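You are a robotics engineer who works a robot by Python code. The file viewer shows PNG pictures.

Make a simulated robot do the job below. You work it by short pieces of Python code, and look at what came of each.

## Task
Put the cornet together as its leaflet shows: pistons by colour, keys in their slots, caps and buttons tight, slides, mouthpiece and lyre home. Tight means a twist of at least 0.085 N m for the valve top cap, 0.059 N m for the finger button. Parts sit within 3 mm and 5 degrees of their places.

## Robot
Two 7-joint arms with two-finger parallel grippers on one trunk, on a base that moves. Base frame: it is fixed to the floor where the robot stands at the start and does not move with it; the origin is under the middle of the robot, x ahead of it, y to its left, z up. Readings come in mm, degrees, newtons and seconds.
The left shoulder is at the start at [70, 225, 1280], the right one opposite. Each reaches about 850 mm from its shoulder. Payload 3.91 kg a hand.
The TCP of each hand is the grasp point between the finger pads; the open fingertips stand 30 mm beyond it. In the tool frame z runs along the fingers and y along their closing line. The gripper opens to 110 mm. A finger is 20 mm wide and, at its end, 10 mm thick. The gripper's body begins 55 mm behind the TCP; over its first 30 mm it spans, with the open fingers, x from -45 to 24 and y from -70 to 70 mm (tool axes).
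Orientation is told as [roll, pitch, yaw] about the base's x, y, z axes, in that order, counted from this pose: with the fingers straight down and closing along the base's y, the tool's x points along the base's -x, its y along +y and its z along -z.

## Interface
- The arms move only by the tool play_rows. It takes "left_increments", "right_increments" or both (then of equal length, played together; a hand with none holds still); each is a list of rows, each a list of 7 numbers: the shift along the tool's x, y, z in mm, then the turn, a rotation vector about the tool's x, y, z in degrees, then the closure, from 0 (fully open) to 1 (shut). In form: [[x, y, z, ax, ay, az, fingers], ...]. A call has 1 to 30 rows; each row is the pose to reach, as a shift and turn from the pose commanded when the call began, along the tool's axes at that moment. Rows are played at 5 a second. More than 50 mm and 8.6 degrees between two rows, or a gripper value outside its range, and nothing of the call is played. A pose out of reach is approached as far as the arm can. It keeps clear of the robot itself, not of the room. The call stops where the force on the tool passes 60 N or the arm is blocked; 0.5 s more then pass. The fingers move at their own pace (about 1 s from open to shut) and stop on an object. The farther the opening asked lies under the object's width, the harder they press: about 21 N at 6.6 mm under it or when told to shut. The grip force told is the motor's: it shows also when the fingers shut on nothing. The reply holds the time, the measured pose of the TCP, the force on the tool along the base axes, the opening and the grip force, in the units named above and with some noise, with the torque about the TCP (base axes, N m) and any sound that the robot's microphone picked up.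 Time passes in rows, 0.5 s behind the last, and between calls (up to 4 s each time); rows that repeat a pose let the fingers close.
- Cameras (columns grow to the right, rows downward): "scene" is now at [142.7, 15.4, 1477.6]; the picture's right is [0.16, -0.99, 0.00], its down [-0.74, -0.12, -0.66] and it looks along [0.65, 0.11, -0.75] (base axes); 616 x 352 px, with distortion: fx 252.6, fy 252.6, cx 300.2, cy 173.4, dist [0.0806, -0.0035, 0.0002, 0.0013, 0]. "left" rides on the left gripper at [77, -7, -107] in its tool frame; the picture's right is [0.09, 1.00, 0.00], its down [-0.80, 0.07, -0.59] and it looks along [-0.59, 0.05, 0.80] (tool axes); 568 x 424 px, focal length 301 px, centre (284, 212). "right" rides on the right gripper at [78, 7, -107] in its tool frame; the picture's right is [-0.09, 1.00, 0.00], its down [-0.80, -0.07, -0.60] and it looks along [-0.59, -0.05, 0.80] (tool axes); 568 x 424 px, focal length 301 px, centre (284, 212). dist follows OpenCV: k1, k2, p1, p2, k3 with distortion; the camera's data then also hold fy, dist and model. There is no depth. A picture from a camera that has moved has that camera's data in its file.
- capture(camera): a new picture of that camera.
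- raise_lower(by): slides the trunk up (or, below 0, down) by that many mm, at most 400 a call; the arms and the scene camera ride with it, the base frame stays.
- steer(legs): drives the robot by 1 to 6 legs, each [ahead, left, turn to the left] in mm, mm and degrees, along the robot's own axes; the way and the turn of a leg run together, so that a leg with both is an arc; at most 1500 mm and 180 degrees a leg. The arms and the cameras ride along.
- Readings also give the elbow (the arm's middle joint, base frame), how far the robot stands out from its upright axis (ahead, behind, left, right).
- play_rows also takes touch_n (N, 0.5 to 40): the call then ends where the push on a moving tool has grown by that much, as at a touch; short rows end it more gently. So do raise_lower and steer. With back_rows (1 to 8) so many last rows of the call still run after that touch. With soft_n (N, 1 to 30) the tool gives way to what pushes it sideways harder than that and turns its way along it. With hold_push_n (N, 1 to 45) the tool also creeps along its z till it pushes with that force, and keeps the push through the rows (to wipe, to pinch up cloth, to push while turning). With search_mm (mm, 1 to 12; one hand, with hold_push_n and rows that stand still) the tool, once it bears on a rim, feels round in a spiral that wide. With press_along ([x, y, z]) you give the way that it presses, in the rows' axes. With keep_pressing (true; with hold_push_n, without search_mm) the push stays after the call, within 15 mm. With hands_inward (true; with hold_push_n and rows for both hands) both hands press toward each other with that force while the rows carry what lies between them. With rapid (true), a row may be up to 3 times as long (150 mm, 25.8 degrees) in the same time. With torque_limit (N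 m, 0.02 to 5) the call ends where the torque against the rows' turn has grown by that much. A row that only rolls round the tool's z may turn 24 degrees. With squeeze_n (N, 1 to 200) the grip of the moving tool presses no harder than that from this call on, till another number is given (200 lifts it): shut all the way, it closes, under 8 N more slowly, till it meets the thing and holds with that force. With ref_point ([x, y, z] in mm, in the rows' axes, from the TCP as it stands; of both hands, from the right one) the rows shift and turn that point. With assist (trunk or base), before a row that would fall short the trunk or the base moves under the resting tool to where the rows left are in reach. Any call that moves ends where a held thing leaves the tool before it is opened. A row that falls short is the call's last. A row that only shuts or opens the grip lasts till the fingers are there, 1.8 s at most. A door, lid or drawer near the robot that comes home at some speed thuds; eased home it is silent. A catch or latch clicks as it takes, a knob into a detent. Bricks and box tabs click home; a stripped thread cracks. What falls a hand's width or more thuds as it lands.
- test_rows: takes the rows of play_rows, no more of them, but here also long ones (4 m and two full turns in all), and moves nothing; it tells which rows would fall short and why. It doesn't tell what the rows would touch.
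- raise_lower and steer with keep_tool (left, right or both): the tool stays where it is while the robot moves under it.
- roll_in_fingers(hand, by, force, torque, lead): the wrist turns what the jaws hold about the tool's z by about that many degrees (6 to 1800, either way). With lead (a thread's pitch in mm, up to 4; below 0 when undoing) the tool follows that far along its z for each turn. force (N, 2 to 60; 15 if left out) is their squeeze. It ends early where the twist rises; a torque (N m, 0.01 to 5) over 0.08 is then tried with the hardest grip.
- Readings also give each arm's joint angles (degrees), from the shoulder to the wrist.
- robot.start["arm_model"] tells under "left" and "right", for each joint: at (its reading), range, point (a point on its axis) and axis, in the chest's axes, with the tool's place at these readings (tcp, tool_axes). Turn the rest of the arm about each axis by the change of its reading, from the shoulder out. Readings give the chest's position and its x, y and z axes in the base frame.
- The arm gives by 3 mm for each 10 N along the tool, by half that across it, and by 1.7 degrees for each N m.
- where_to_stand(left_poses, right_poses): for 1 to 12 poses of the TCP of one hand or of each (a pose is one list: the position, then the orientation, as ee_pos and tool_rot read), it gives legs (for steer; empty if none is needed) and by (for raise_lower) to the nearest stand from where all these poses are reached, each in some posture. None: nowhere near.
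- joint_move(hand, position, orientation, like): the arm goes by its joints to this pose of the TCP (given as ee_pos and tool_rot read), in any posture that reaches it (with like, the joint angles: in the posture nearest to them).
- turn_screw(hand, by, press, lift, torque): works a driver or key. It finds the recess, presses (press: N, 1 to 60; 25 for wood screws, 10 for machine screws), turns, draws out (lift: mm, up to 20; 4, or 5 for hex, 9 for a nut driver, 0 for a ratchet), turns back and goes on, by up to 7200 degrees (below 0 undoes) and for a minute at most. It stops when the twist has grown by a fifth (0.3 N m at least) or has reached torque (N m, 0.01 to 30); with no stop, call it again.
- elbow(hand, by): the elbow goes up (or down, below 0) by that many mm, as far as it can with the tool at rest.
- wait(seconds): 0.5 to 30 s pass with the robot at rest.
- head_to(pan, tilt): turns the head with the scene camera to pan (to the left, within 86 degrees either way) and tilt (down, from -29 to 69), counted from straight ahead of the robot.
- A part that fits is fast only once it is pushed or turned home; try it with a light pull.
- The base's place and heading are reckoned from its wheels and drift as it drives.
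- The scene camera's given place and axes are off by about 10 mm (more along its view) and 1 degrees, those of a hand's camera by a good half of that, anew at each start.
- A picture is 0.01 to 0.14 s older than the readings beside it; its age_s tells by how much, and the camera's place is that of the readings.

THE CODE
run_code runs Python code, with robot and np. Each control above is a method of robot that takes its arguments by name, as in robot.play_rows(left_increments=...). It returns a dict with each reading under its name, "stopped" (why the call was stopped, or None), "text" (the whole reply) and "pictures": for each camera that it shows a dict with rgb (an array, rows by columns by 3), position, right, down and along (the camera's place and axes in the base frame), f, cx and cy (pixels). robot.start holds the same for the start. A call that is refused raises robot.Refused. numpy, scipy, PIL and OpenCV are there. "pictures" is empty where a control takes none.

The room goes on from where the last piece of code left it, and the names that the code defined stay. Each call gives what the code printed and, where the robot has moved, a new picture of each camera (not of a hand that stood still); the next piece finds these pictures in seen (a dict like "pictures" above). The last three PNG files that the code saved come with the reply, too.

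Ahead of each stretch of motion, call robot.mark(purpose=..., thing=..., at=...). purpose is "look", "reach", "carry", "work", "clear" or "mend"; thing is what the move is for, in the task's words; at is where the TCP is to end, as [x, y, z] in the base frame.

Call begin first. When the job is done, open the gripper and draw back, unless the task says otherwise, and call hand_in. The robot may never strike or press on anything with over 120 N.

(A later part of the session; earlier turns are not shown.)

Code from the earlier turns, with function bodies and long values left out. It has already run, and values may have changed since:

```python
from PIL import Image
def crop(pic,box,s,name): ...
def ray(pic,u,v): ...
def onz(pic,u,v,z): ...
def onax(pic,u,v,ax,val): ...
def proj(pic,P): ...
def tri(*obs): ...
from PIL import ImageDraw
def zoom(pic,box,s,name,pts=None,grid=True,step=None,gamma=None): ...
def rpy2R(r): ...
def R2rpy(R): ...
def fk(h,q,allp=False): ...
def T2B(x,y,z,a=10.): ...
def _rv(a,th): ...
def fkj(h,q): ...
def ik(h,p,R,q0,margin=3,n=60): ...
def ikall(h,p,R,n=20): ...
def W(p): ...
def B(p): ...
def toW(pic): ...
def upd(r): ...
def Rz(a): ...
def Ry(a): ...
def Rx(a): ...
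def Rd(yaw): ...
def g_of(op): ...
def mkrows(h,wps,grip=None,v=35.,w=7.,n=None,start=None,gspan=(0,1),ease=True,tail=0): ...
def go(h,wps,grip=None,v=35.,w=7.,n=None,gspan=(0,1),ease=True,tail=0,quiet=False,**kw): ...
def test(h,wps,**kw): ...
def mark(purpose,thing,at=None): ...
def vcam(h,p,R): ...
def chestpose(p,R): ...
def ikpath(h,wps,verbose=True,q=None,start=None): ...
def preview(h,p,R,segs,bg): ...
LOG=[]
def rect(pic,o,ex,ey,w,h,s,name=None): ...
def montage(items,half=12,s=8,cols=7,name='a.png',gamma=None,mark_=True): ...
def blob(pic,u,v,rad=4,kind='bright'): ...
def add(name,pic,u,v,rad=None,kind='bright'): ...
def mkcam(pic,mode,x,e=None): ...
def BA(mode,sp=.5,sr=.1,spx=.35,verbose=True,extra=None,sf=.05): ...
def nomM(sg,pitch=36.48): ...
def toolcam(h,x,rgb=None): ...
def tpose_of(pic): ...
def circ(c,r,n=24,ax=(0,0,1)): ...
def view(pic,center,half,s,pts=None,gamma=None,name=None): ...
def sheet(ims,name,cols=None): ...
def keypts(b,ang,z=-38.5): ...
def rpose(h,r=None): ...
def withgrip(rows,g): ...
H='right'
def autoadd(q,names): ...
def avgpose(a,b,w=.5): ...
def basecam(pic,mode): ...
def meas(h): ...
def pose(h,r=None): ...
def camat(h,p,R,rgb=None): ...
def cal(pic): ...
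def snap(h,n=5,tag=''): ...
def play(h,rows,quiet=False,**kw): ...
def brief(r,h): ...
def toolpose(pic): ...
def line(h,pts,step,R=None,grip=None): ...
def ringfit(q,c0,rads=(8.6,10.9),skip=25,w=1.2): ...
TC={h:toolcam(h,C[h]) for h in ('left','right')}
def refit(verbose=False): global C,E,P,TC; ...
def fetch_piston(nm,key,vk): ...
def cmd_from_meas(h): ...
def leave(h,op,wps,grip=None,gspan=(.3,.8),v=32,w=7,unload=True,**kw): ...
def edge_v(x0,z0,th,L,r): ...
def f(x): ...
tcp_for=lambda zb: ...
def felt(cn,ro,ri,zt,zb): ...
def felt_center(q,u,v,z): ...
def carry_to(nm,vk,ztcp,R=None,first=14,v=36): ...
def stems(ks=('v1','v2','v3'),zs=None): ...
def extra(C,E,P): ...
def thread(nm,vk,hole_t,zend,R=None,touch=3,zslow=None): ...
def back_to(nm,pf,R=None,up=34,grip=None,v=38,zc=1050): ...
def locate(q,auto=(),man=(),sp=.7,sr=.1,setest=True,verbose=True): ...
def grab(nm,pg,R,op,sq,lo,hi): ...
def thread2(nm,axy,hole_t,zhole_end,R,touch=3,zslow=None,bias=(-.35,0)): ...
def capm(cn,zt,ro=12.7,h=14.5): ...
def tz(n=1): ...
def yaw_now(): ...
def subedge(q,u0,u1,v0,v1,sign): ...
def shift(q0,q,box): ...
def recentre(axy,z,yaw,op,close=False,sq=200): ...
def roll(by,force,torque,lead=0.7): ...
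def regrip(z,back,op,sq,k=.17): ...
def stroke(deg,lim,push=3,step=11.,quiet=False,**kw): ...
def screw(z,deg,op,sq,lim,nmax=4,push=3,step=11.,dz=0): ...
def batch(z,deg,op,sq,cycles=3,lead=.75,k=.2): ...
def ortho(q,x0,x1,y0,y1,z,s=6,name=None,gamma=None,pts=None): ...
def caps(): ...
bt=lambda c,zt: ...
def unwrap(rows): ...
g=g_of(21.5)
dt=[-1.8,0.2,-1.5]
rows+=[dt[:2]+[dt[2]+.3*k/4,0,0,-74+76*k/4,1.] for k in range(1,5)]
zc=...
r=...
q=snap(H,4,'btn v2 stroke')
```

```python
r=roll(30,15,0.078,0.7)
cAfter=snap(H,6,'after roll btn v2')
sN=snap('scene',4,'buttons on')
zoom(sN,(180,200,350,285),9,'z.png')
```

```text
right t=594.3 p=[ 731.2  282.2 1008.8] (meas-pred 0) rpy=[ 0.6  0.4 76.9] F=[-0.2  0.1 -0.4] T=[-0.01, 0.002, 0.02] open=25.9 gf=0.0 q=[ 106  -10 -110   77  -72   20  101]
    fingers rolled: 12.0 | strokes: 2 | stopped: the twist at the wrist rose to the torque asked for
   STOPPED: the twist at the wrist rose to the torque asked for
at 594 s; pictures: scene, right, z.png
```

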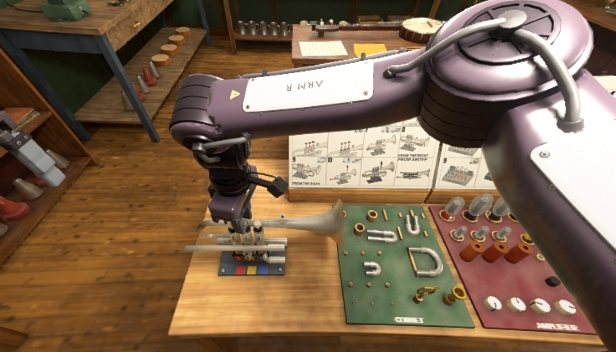

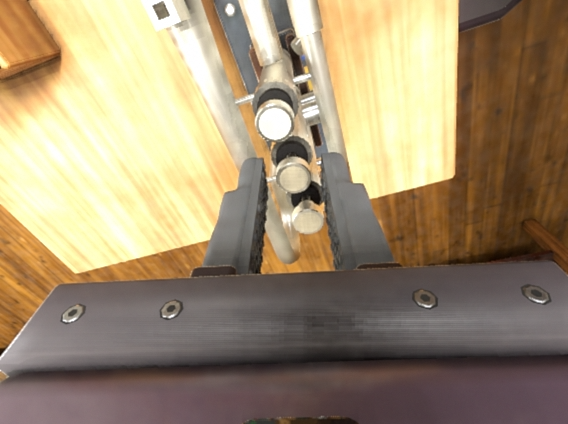

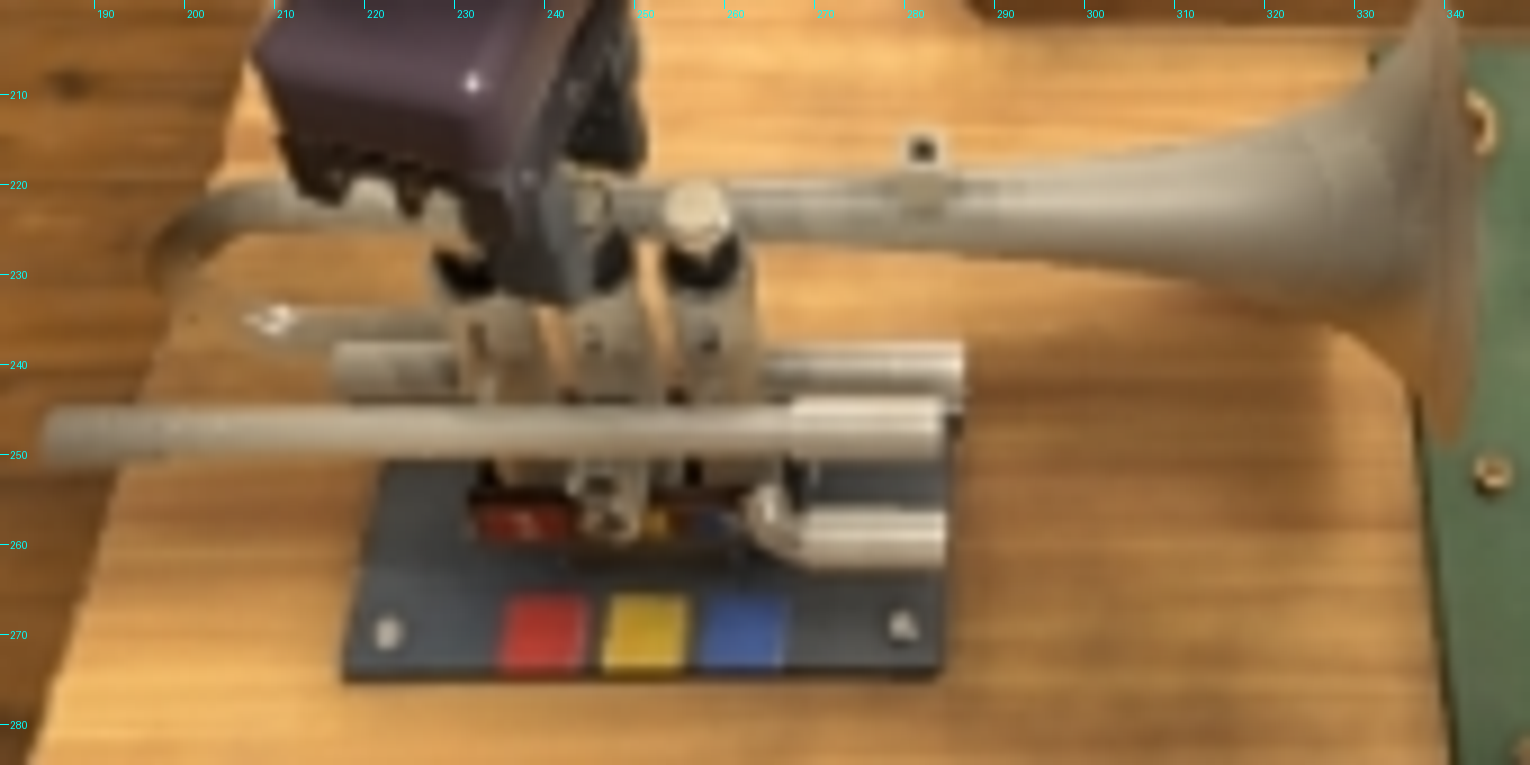

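```python
for i,l in enumerate(LOG):
    if i>=80: print(i,l.get('tag'),l.get('h'),(l['est'][0].round(1),R2rpy(l['est'][1]).round()) if 'est' in l else '')
def contact(ids,name,w=3,crop=(0,0,568,280),s=1.1):
    ims=[]
    for i in ids:
        im=Image.fromarray(LOG[i]['rgb']).crop(crop);im=im.resize((int(im.width*s),int(im.height*s)),Image.LANCZOS);ImageDraw.Draw(im).text((4,4),str(i)+' '+LOG[i].get('tag',''),fill=(0,255,255));ims.append(im)
    h=(len(ims)+w-1)//w;S=Image.new('RGB',(ims[0].width*w,ims[0].height*h))
    for k,im in enumerate(ims): S.paste(im,((k%w)*im.width,(k//w)*im.height))
    S.save(name)
contact([0,1,10,15,16,20,21,23,24,44,46,55],'a.png')
```

```text
80 over blk1 right (array([667.5,  19.5, 863.4]), array([  0., -22.,  90.]))
81 blk1 over stem right (array([ 731.7,  300.2, 1010.3]), array([ -0., -22.,  90.]))
82 blk1 released right (array([731.7, 300.2, 992.1]), array([ -0., -22.,  90.]))
83 over btn1 right (array([735.3, -99.7, 872. ]), array([ 0.,  0., 90.]))
84 btn1 held right (array([733.3, -99.9, 846.5]), array([-0.,  0., 90.]))
85 btn over v3 right (array([ 731.4,  253.2, 1022.9]), array([  0.,   0., -90.]))
86 btn on v3 right (array([ 731.8,  253.7, 1011.4]), array([  0.,   0., -90.]))
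87 btn v3 stroke right (array([ 731.6,  254.3, 1010.4]), array([-0., -0., 25.]))
88 btn v3 pull right (array([ 731.5,  254.3, 1012.3]), array([-0., -0., 25.]))
89 btn v3 pull right (array([ 731.7,  254.3, 1013. ]), array([-0., -0., 25.]))
90 btn v3 stroke right (array([ 733.6,  253.8, 1009.8]), array([ 0.,  0., 45.]))
91 btn v3 stroke right (array([ 732.6,  253.4, 1008.6]), array([ 0.,  0., 45.]))
92 btn v3 stroke right (array([ 732.3,  253.4, 1008.3]), array([ -0.,  -0., -77.]))
93 after roll btn v3 right (array([ 733.5,  254.4, 1008.4]), array([  -0.,   -0., -106.]))
94 over btn3 right (array([808.7,  25.5, 865.3]), array([ -0., -22.,  90.]))
95 btn over v1 right (array([ 736. ,  300.7, 1018.6]), array([  0., -22., 115.]))
96 btn on v1 right (array([ 736.6,  300.8, 1007.1]), array([  0., -22., 115.]))
97 btn v1 started right (array([ 723.5,  303.8, 1007.1]), array([ -0., -22.,  35.]))
98 btn v1 regrip right (array([ 731.5,  310.1, 1010.3]), array([  0.,   0., -40.]))
99 btn v1 stroke right (array([ 731.5,  310.5, 1009.1]), array([ 0.,  0., 54.]))
100 btn v1 stroke right (array([ 731.4,  309.7, 1008.5]), array([  0.,   0., 126.]))
101 after roll btn v1 right (array([ 731.7,  310.5, 1008.4]), array([ 0.,  0., 99.]))
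102 over btn2 right (array([850.8,  -2. , 874.1]), array([  0.,  -0., -12.]))
103 btn2 held right (array([848.3,  -2.1, 846.5]), array([  0.,   0., -12.]))
104 btn over v2 right (array([ 730. ,  281.8, 1020.1]), array([ -0.,   0., 130.]))
105 btn on v2 right (array([ 733.3,  280.9, 1010.8]), array([  0.,  -0., 130.]))
106 btn v2 started right (array([ 731.3,  281.2, 1009.9]), array([ 0.,  0., 54.]))
107 btn v2 stroke right (array([ 732.1,  282.5, 1010.7]), array([ 0.,  0., 52.]))
108 btn v2 stroke right (array([ 732. ,  281.7, 1009.5]), array([ 0.,  0., 52.]))
109 btn v2 stroke right (array([ 732.4,  281.6, 1008.7]), array([ 0., -0., 99.]))
110 after roll btn v2 right (array([ 731.2,  282.2, 1008.8]), array([ 1.,  0., 77.]))
111 buttons on scene
at 594 s; pictures: a.png
```

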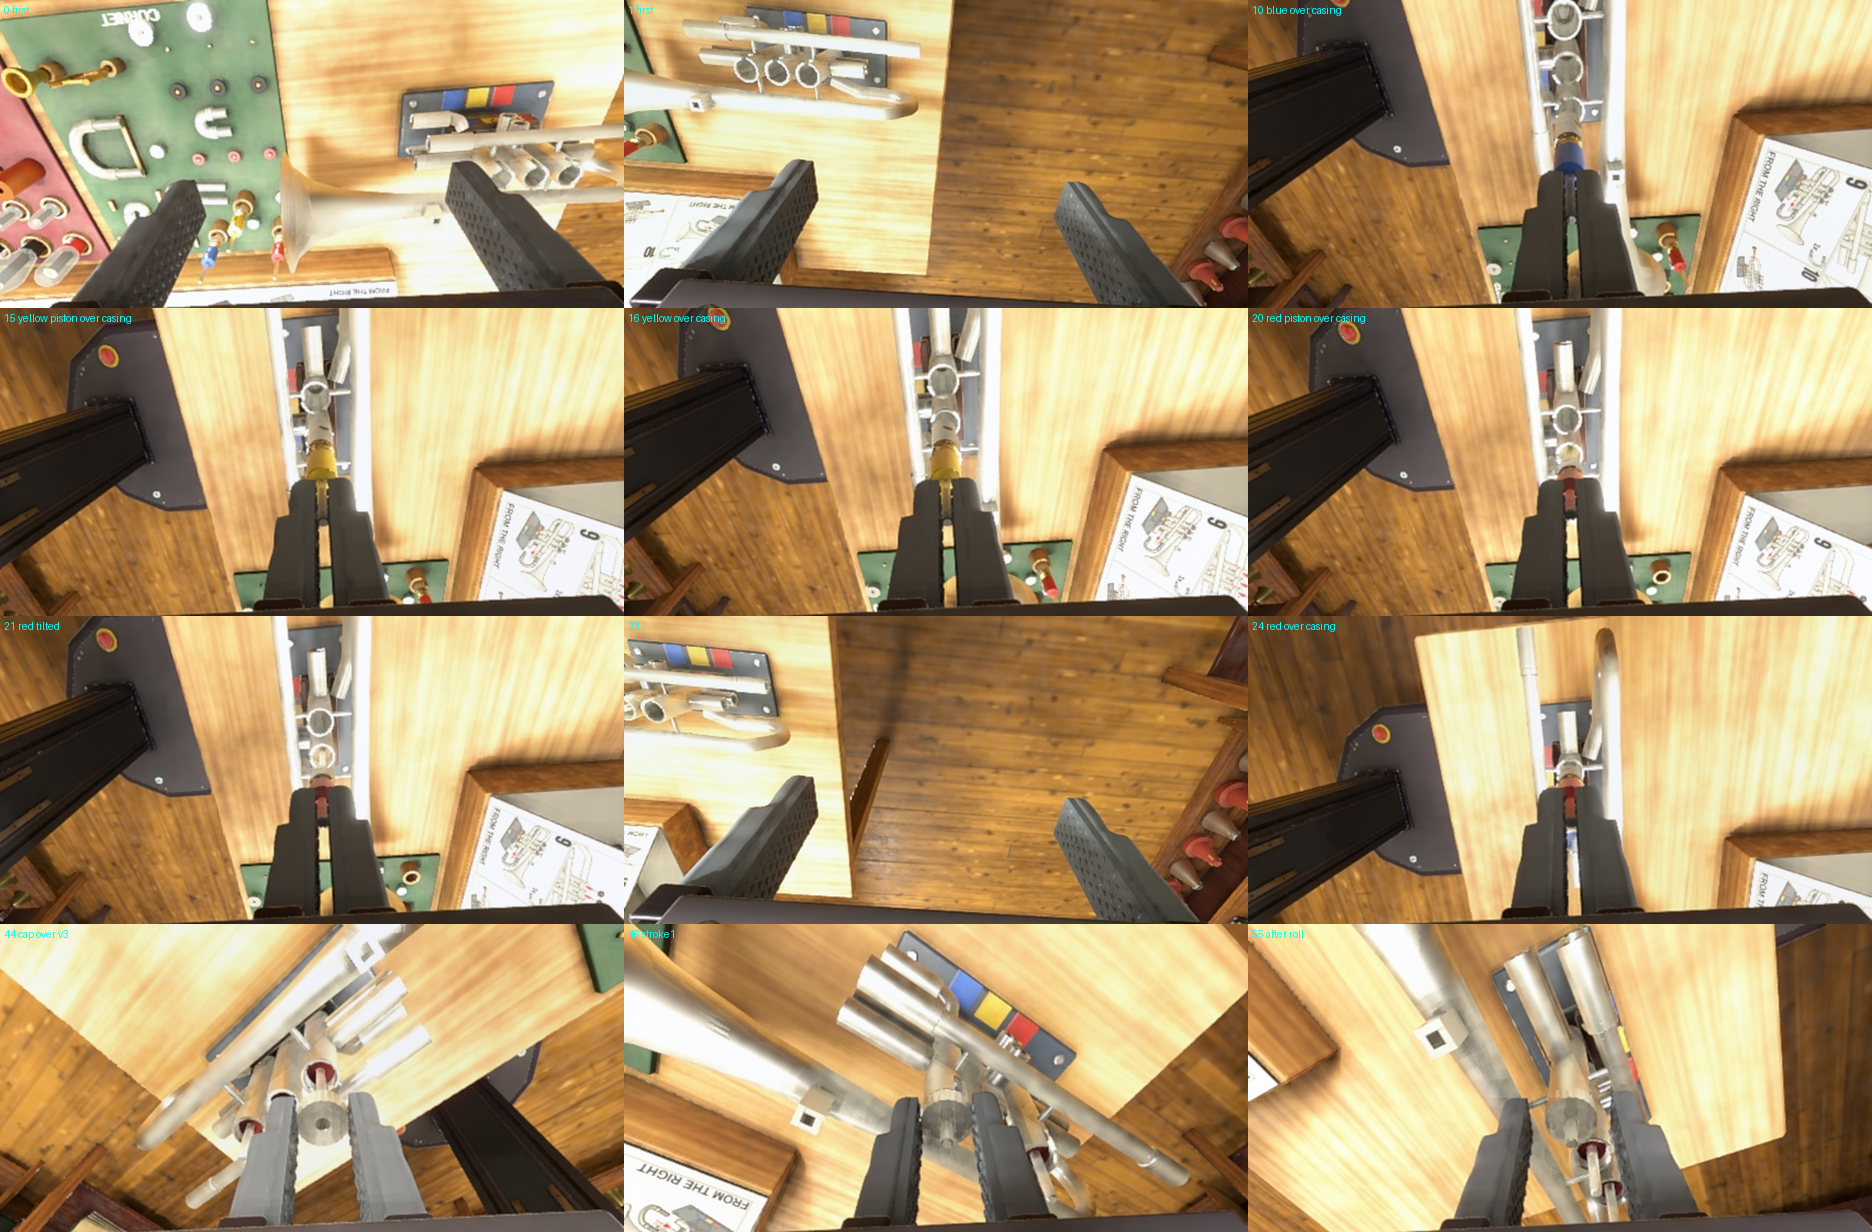

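```python
for i,nm in ((3,'a.png'),(4,'b.png'),(5,'c.png')):
    im=Image.fromarray(LOG[i]['rgb']).crop((0,0,568,300));im=im.resize((int(im.width*3.3),int(im.height*3.3)),Image.LANCZOS);im.save(nm)
```

```text
at 594 s; pictures: a.png, b.png, c.png
```

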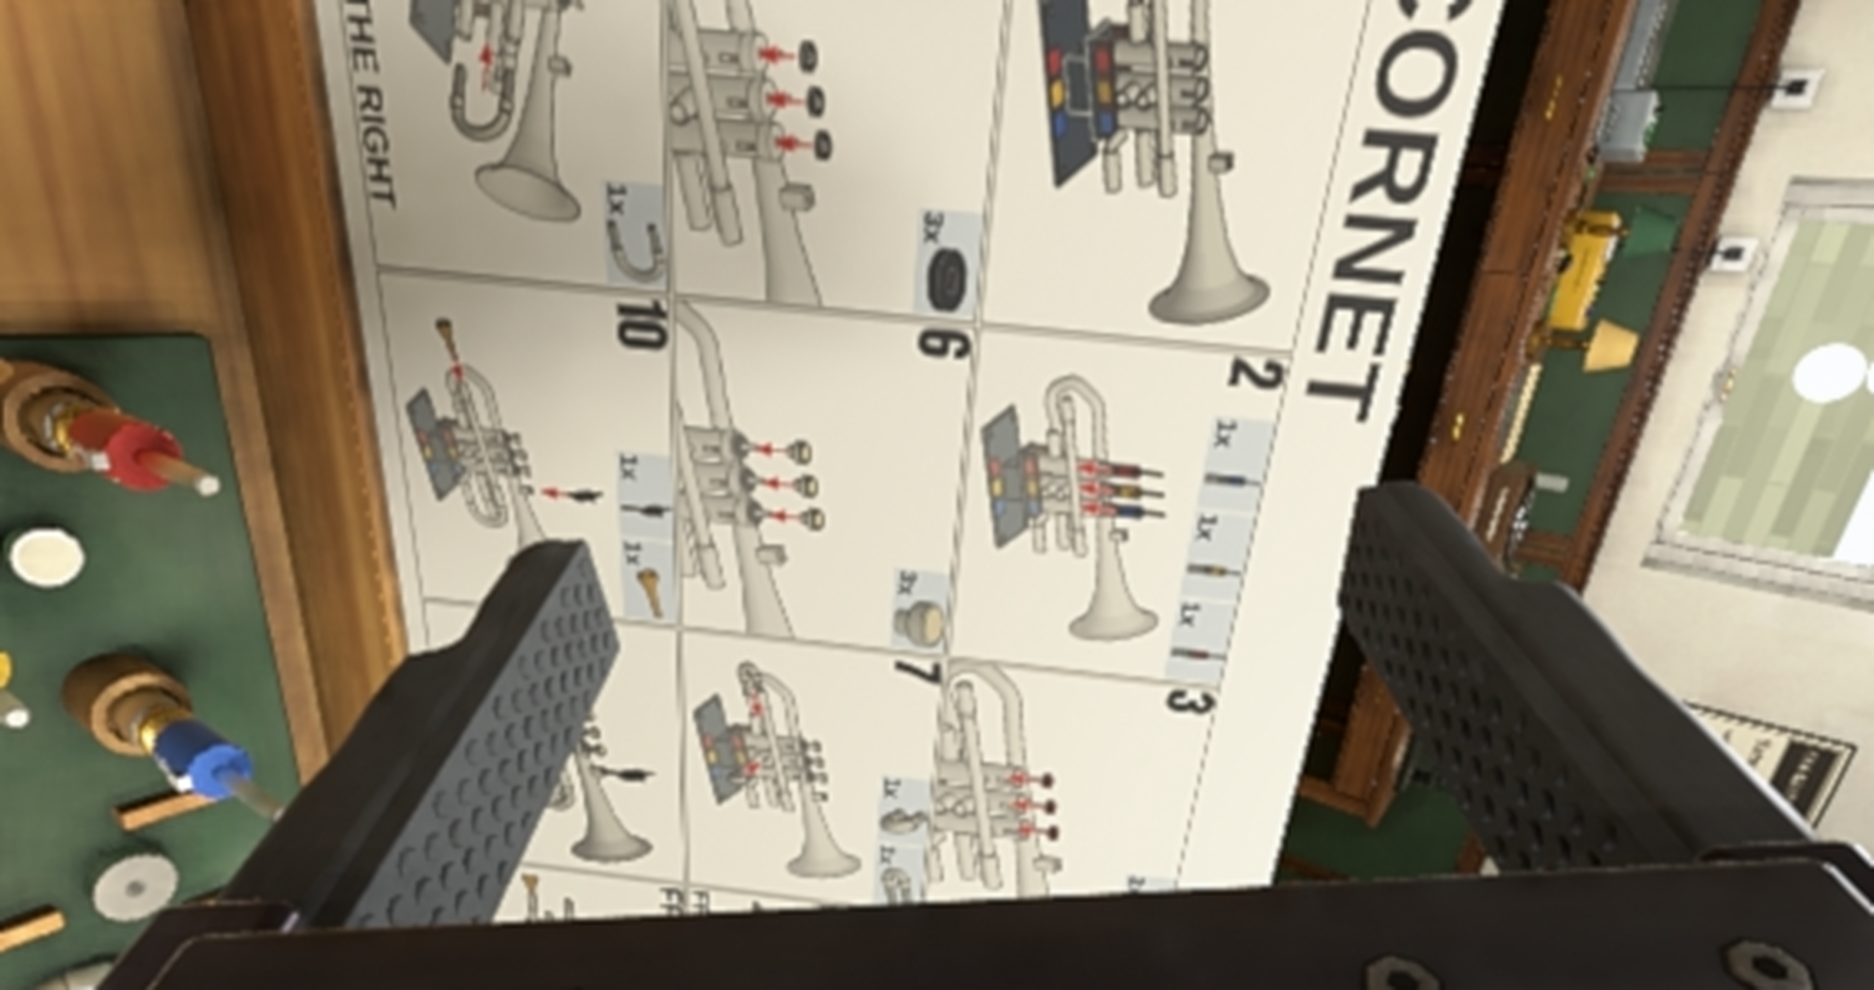

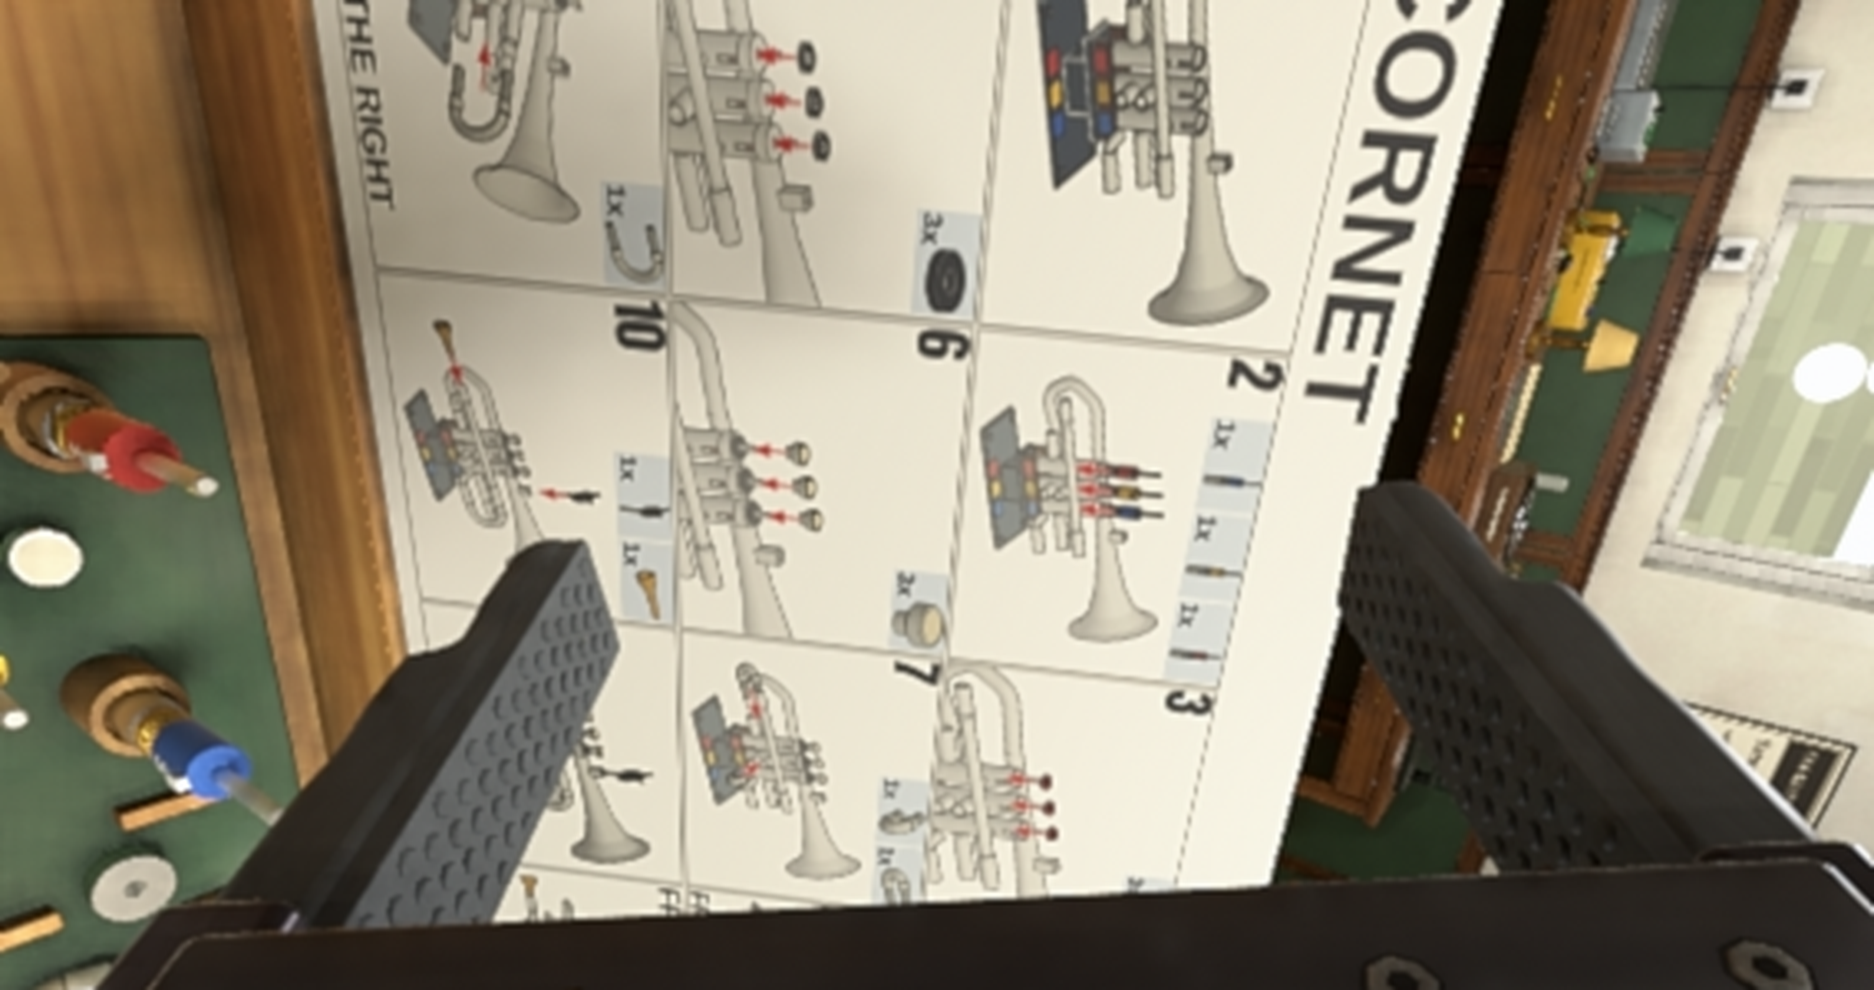

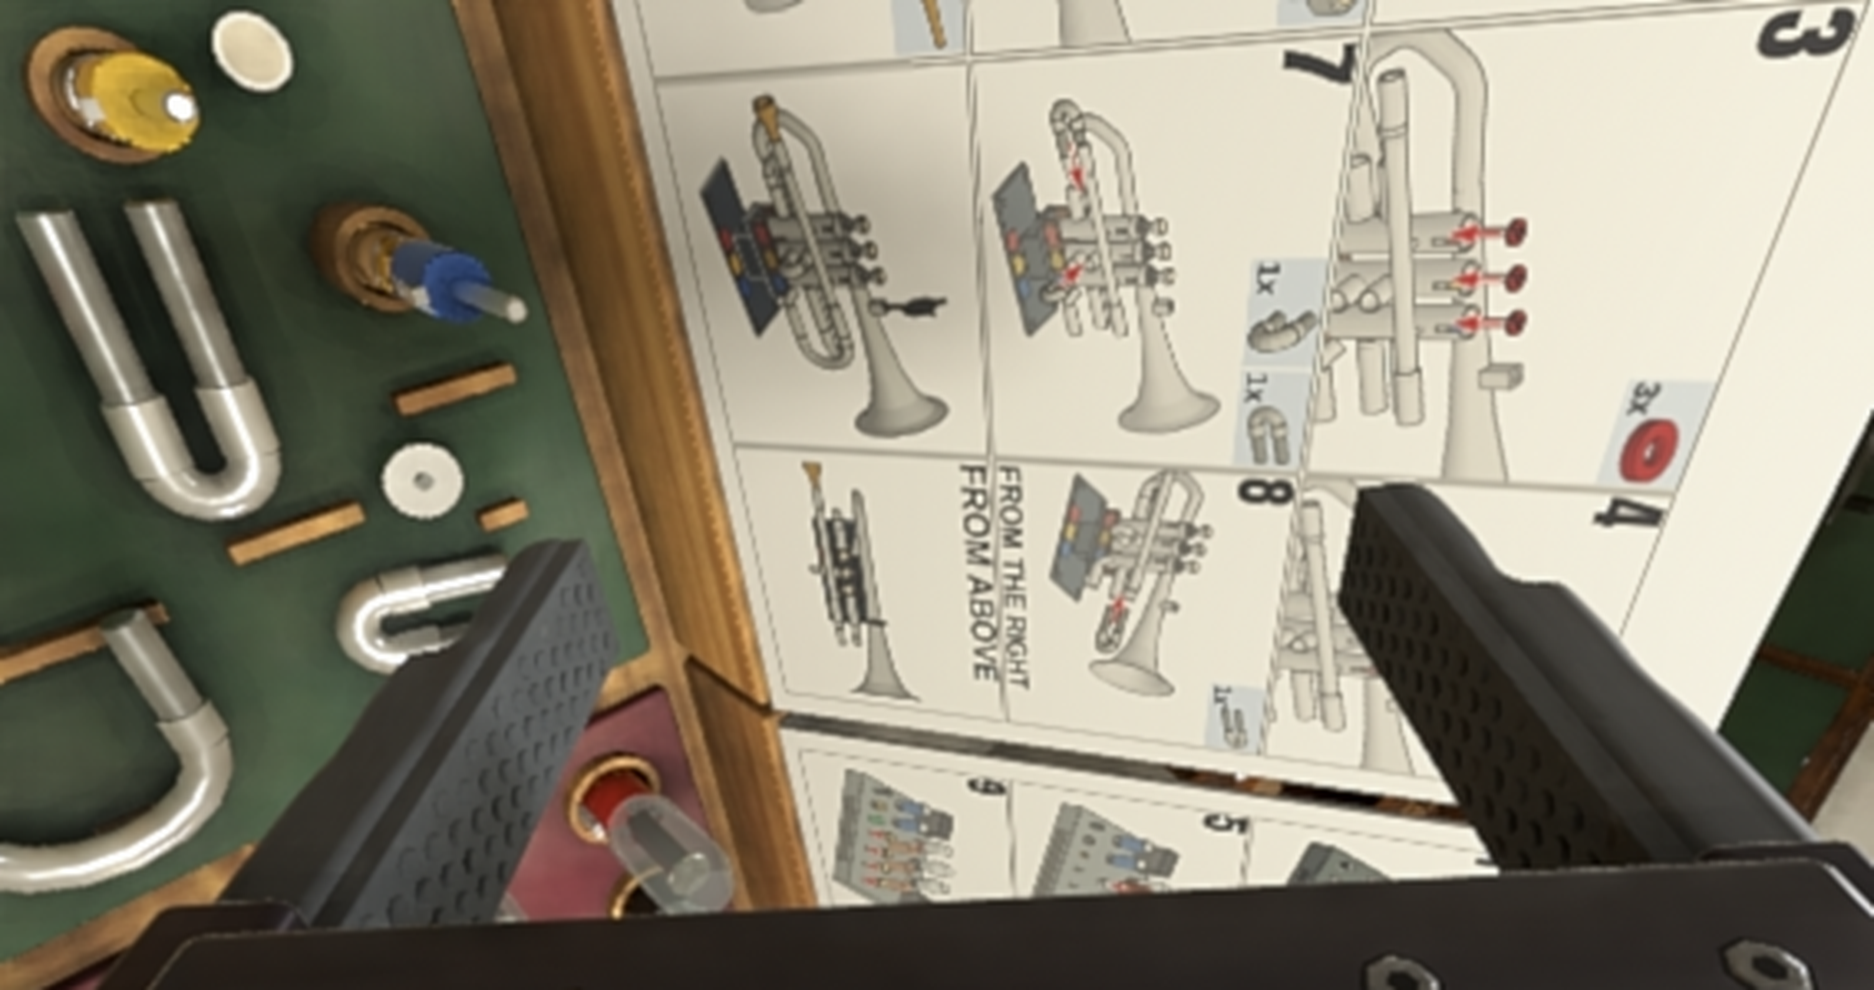

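```python
zoom(LOG[0],(355,65,568,190),8,'a.png',gamma=1.5)
zoom(LOG[87],(185,5,430,190),7,'b.png',gamma=1.3)
zoom(LOG[97],(140,0,460,190),6,'c.png',gamma=1.3)
```

```text
at 594 s; pictures: a.png, b.png, c.png
```

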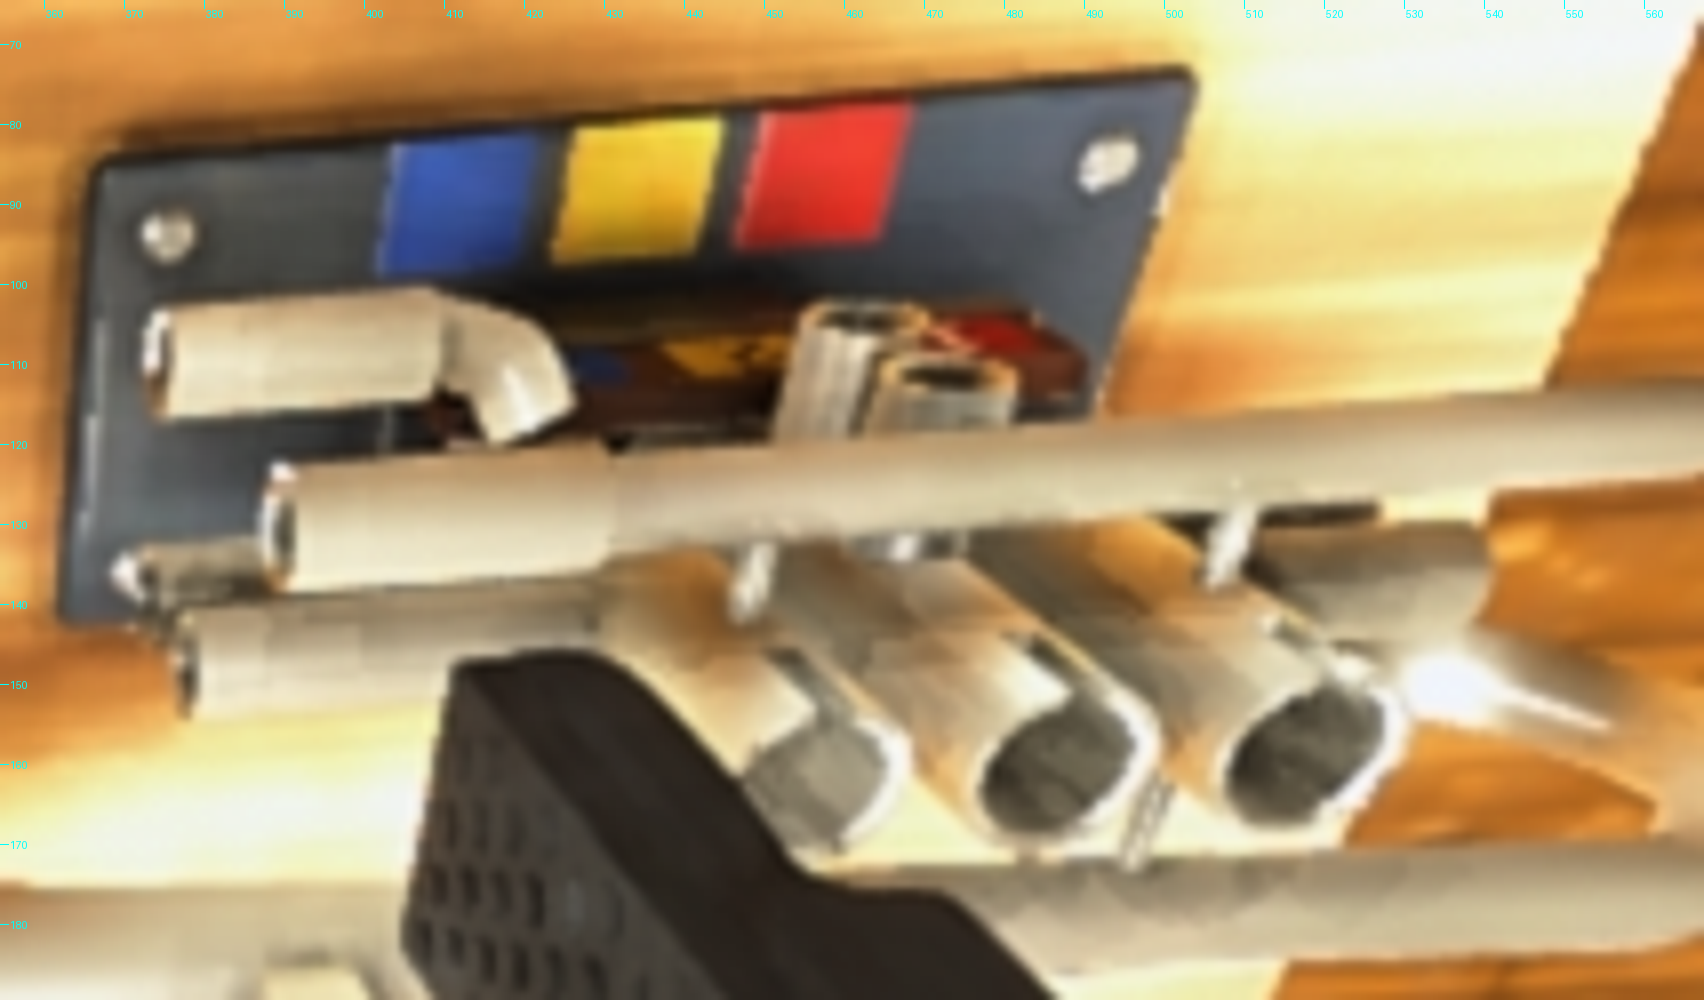

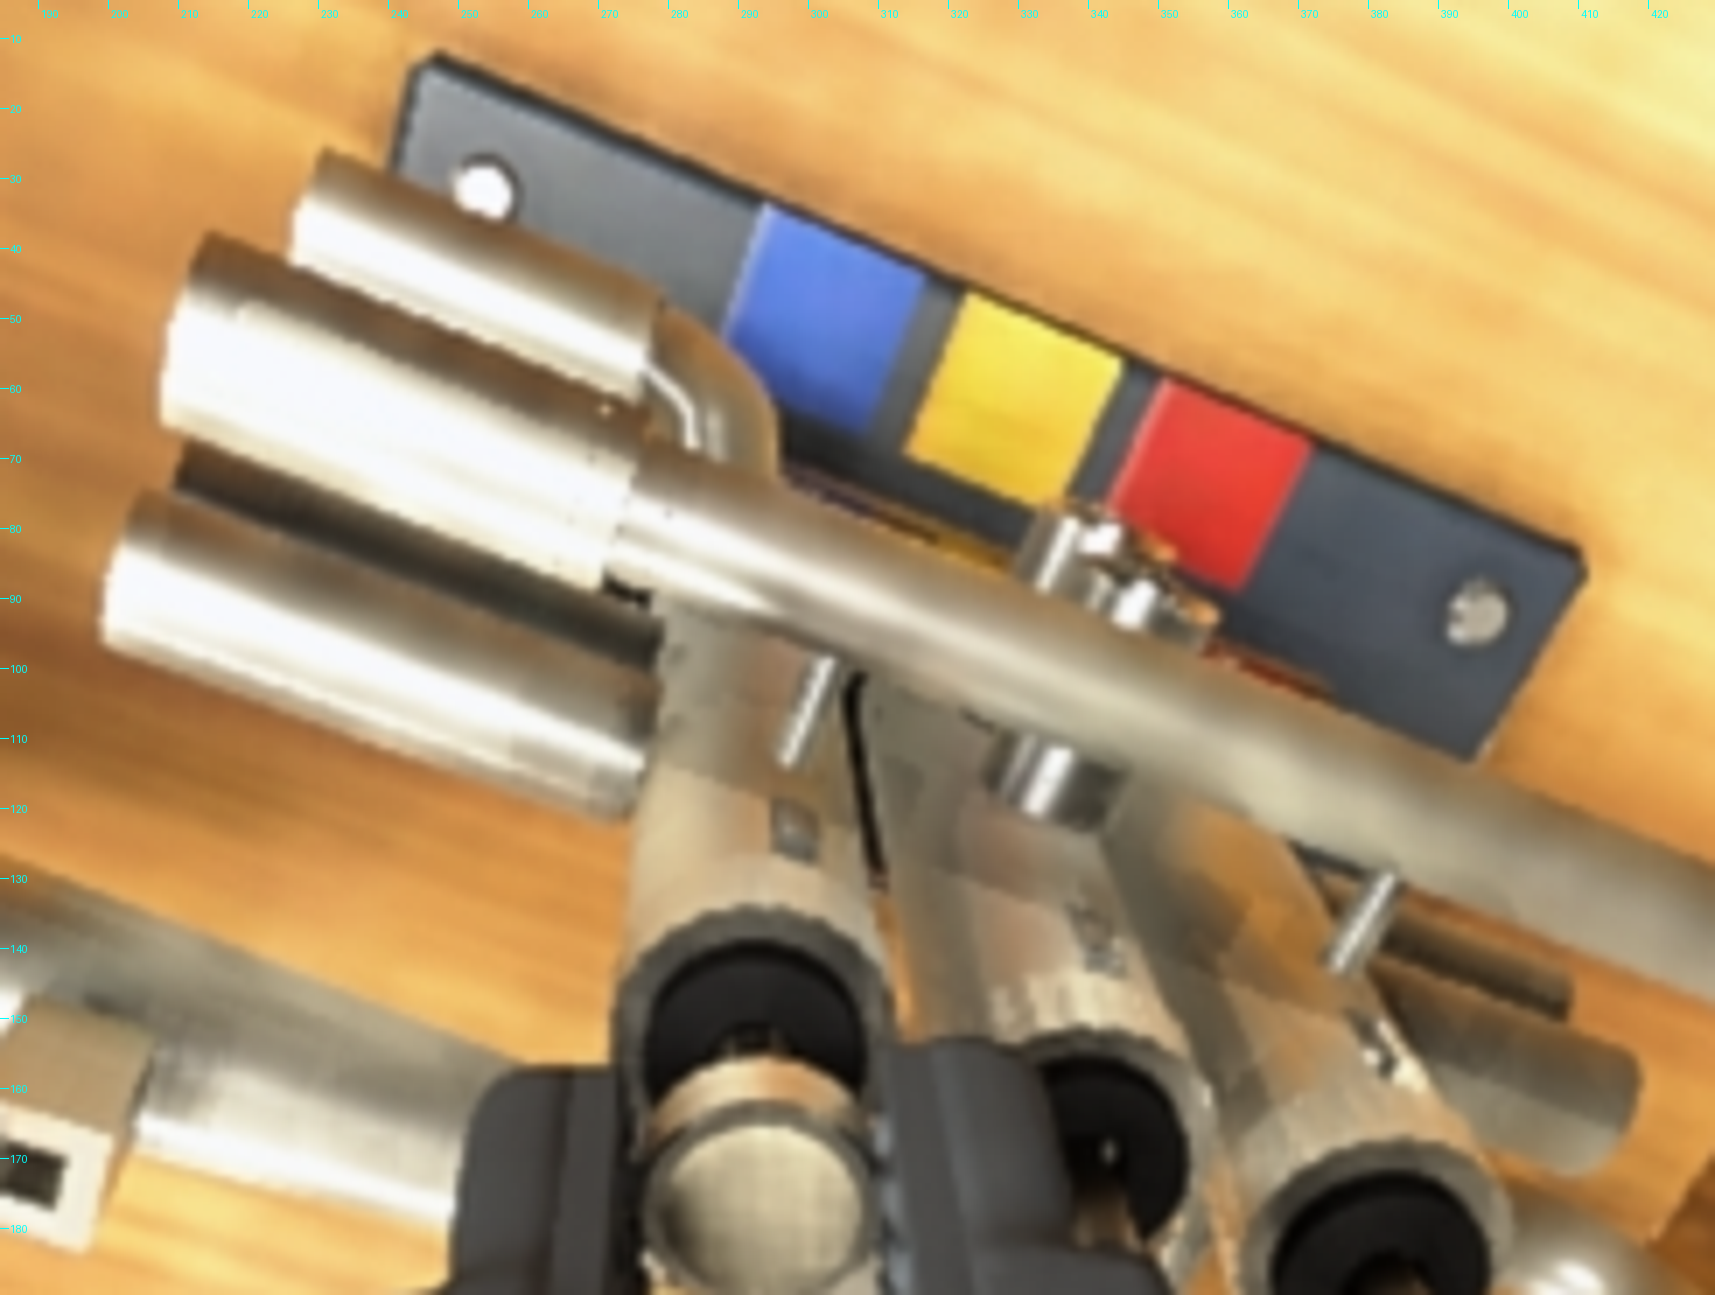

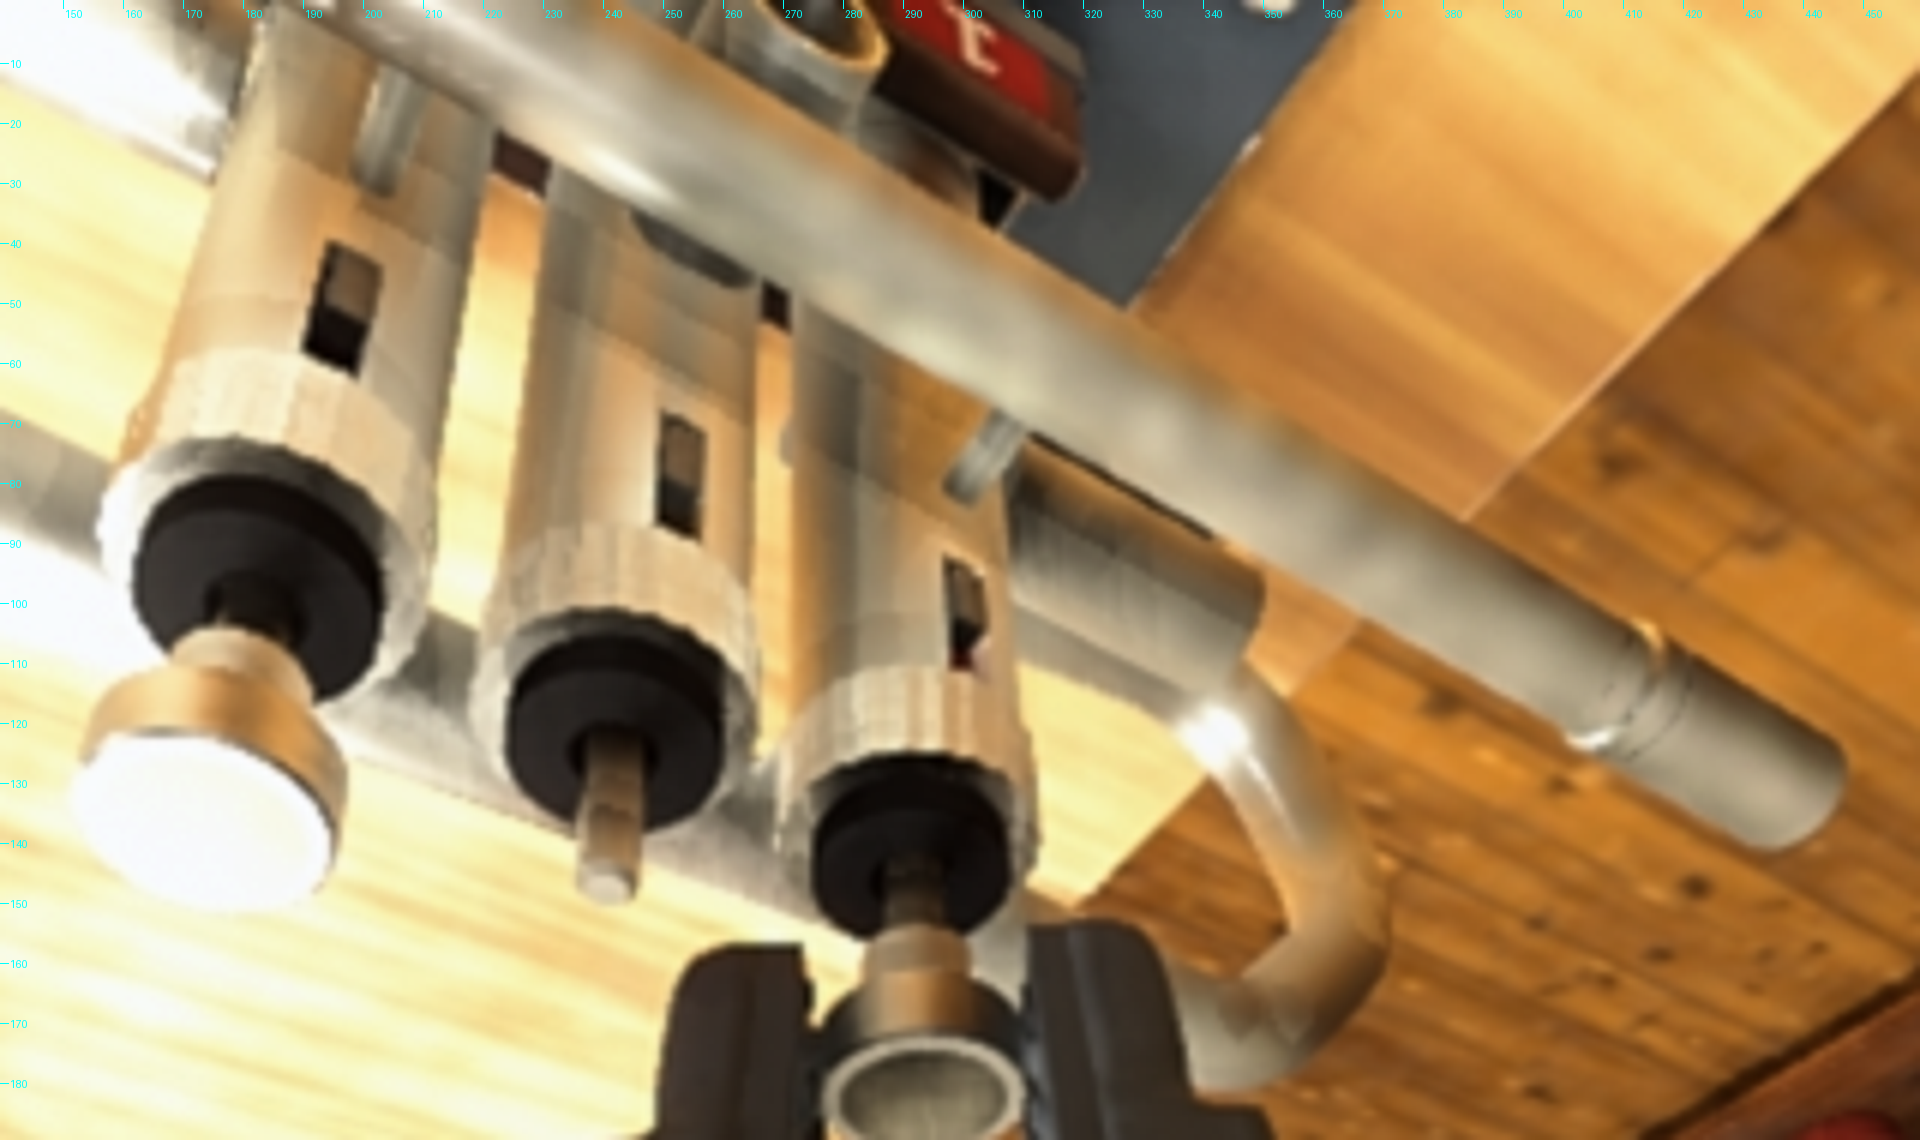

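```python
c0_=cal(LOG[0]);print(c0_['position'])
print('2nd low',onax(c0_,462.3,104.5,1,281.7),'2nd up',onax(c0_,472.7,111.5,1,281.7))
print('3rd up',onax(c0_,377.5,147.5,0,732),'3rd low',onax(c0_,371.5,137,0,732))
c87=cal(LOG[87])
print('main up',tri((c0_,389.3,130.5),(c87,211,51.5)),'main low',tri((c0_,373.8,109.8),(c87,228.5,35)),'3rd up',tri((c0_,377.5,147.5),(c87,202,85.5)))
zoom(LOG[1],(40,0,290,120),7,'a.png',gamma=1.5)
zoom(LOG[23],(0,10,170,130),10,'b.png',gamma=1.5)
zoom(LOG[104],(160,0,440,230),5,'c.png',gamma=1.5)
```

```text
[ 589.58  104.32 1204.23]
2nd low [700.96 281.7  881.98] 2nd up [701.12 281.7  904.  ]
3rd up [732.   191.24 905.75] 3rd low [732.   191.31 877.46]
main up (array([706.14, 195.7 , 923.39]), [0.47, 0.47]) main low (array([705.42, 195.4 , 861.75]), [1.04, 1.04]) 3rd up (array([731.93, 191.59, 904.86]), [0.47, 0.47])
at 594 s; pictures: a.png, b.png, c.png
```

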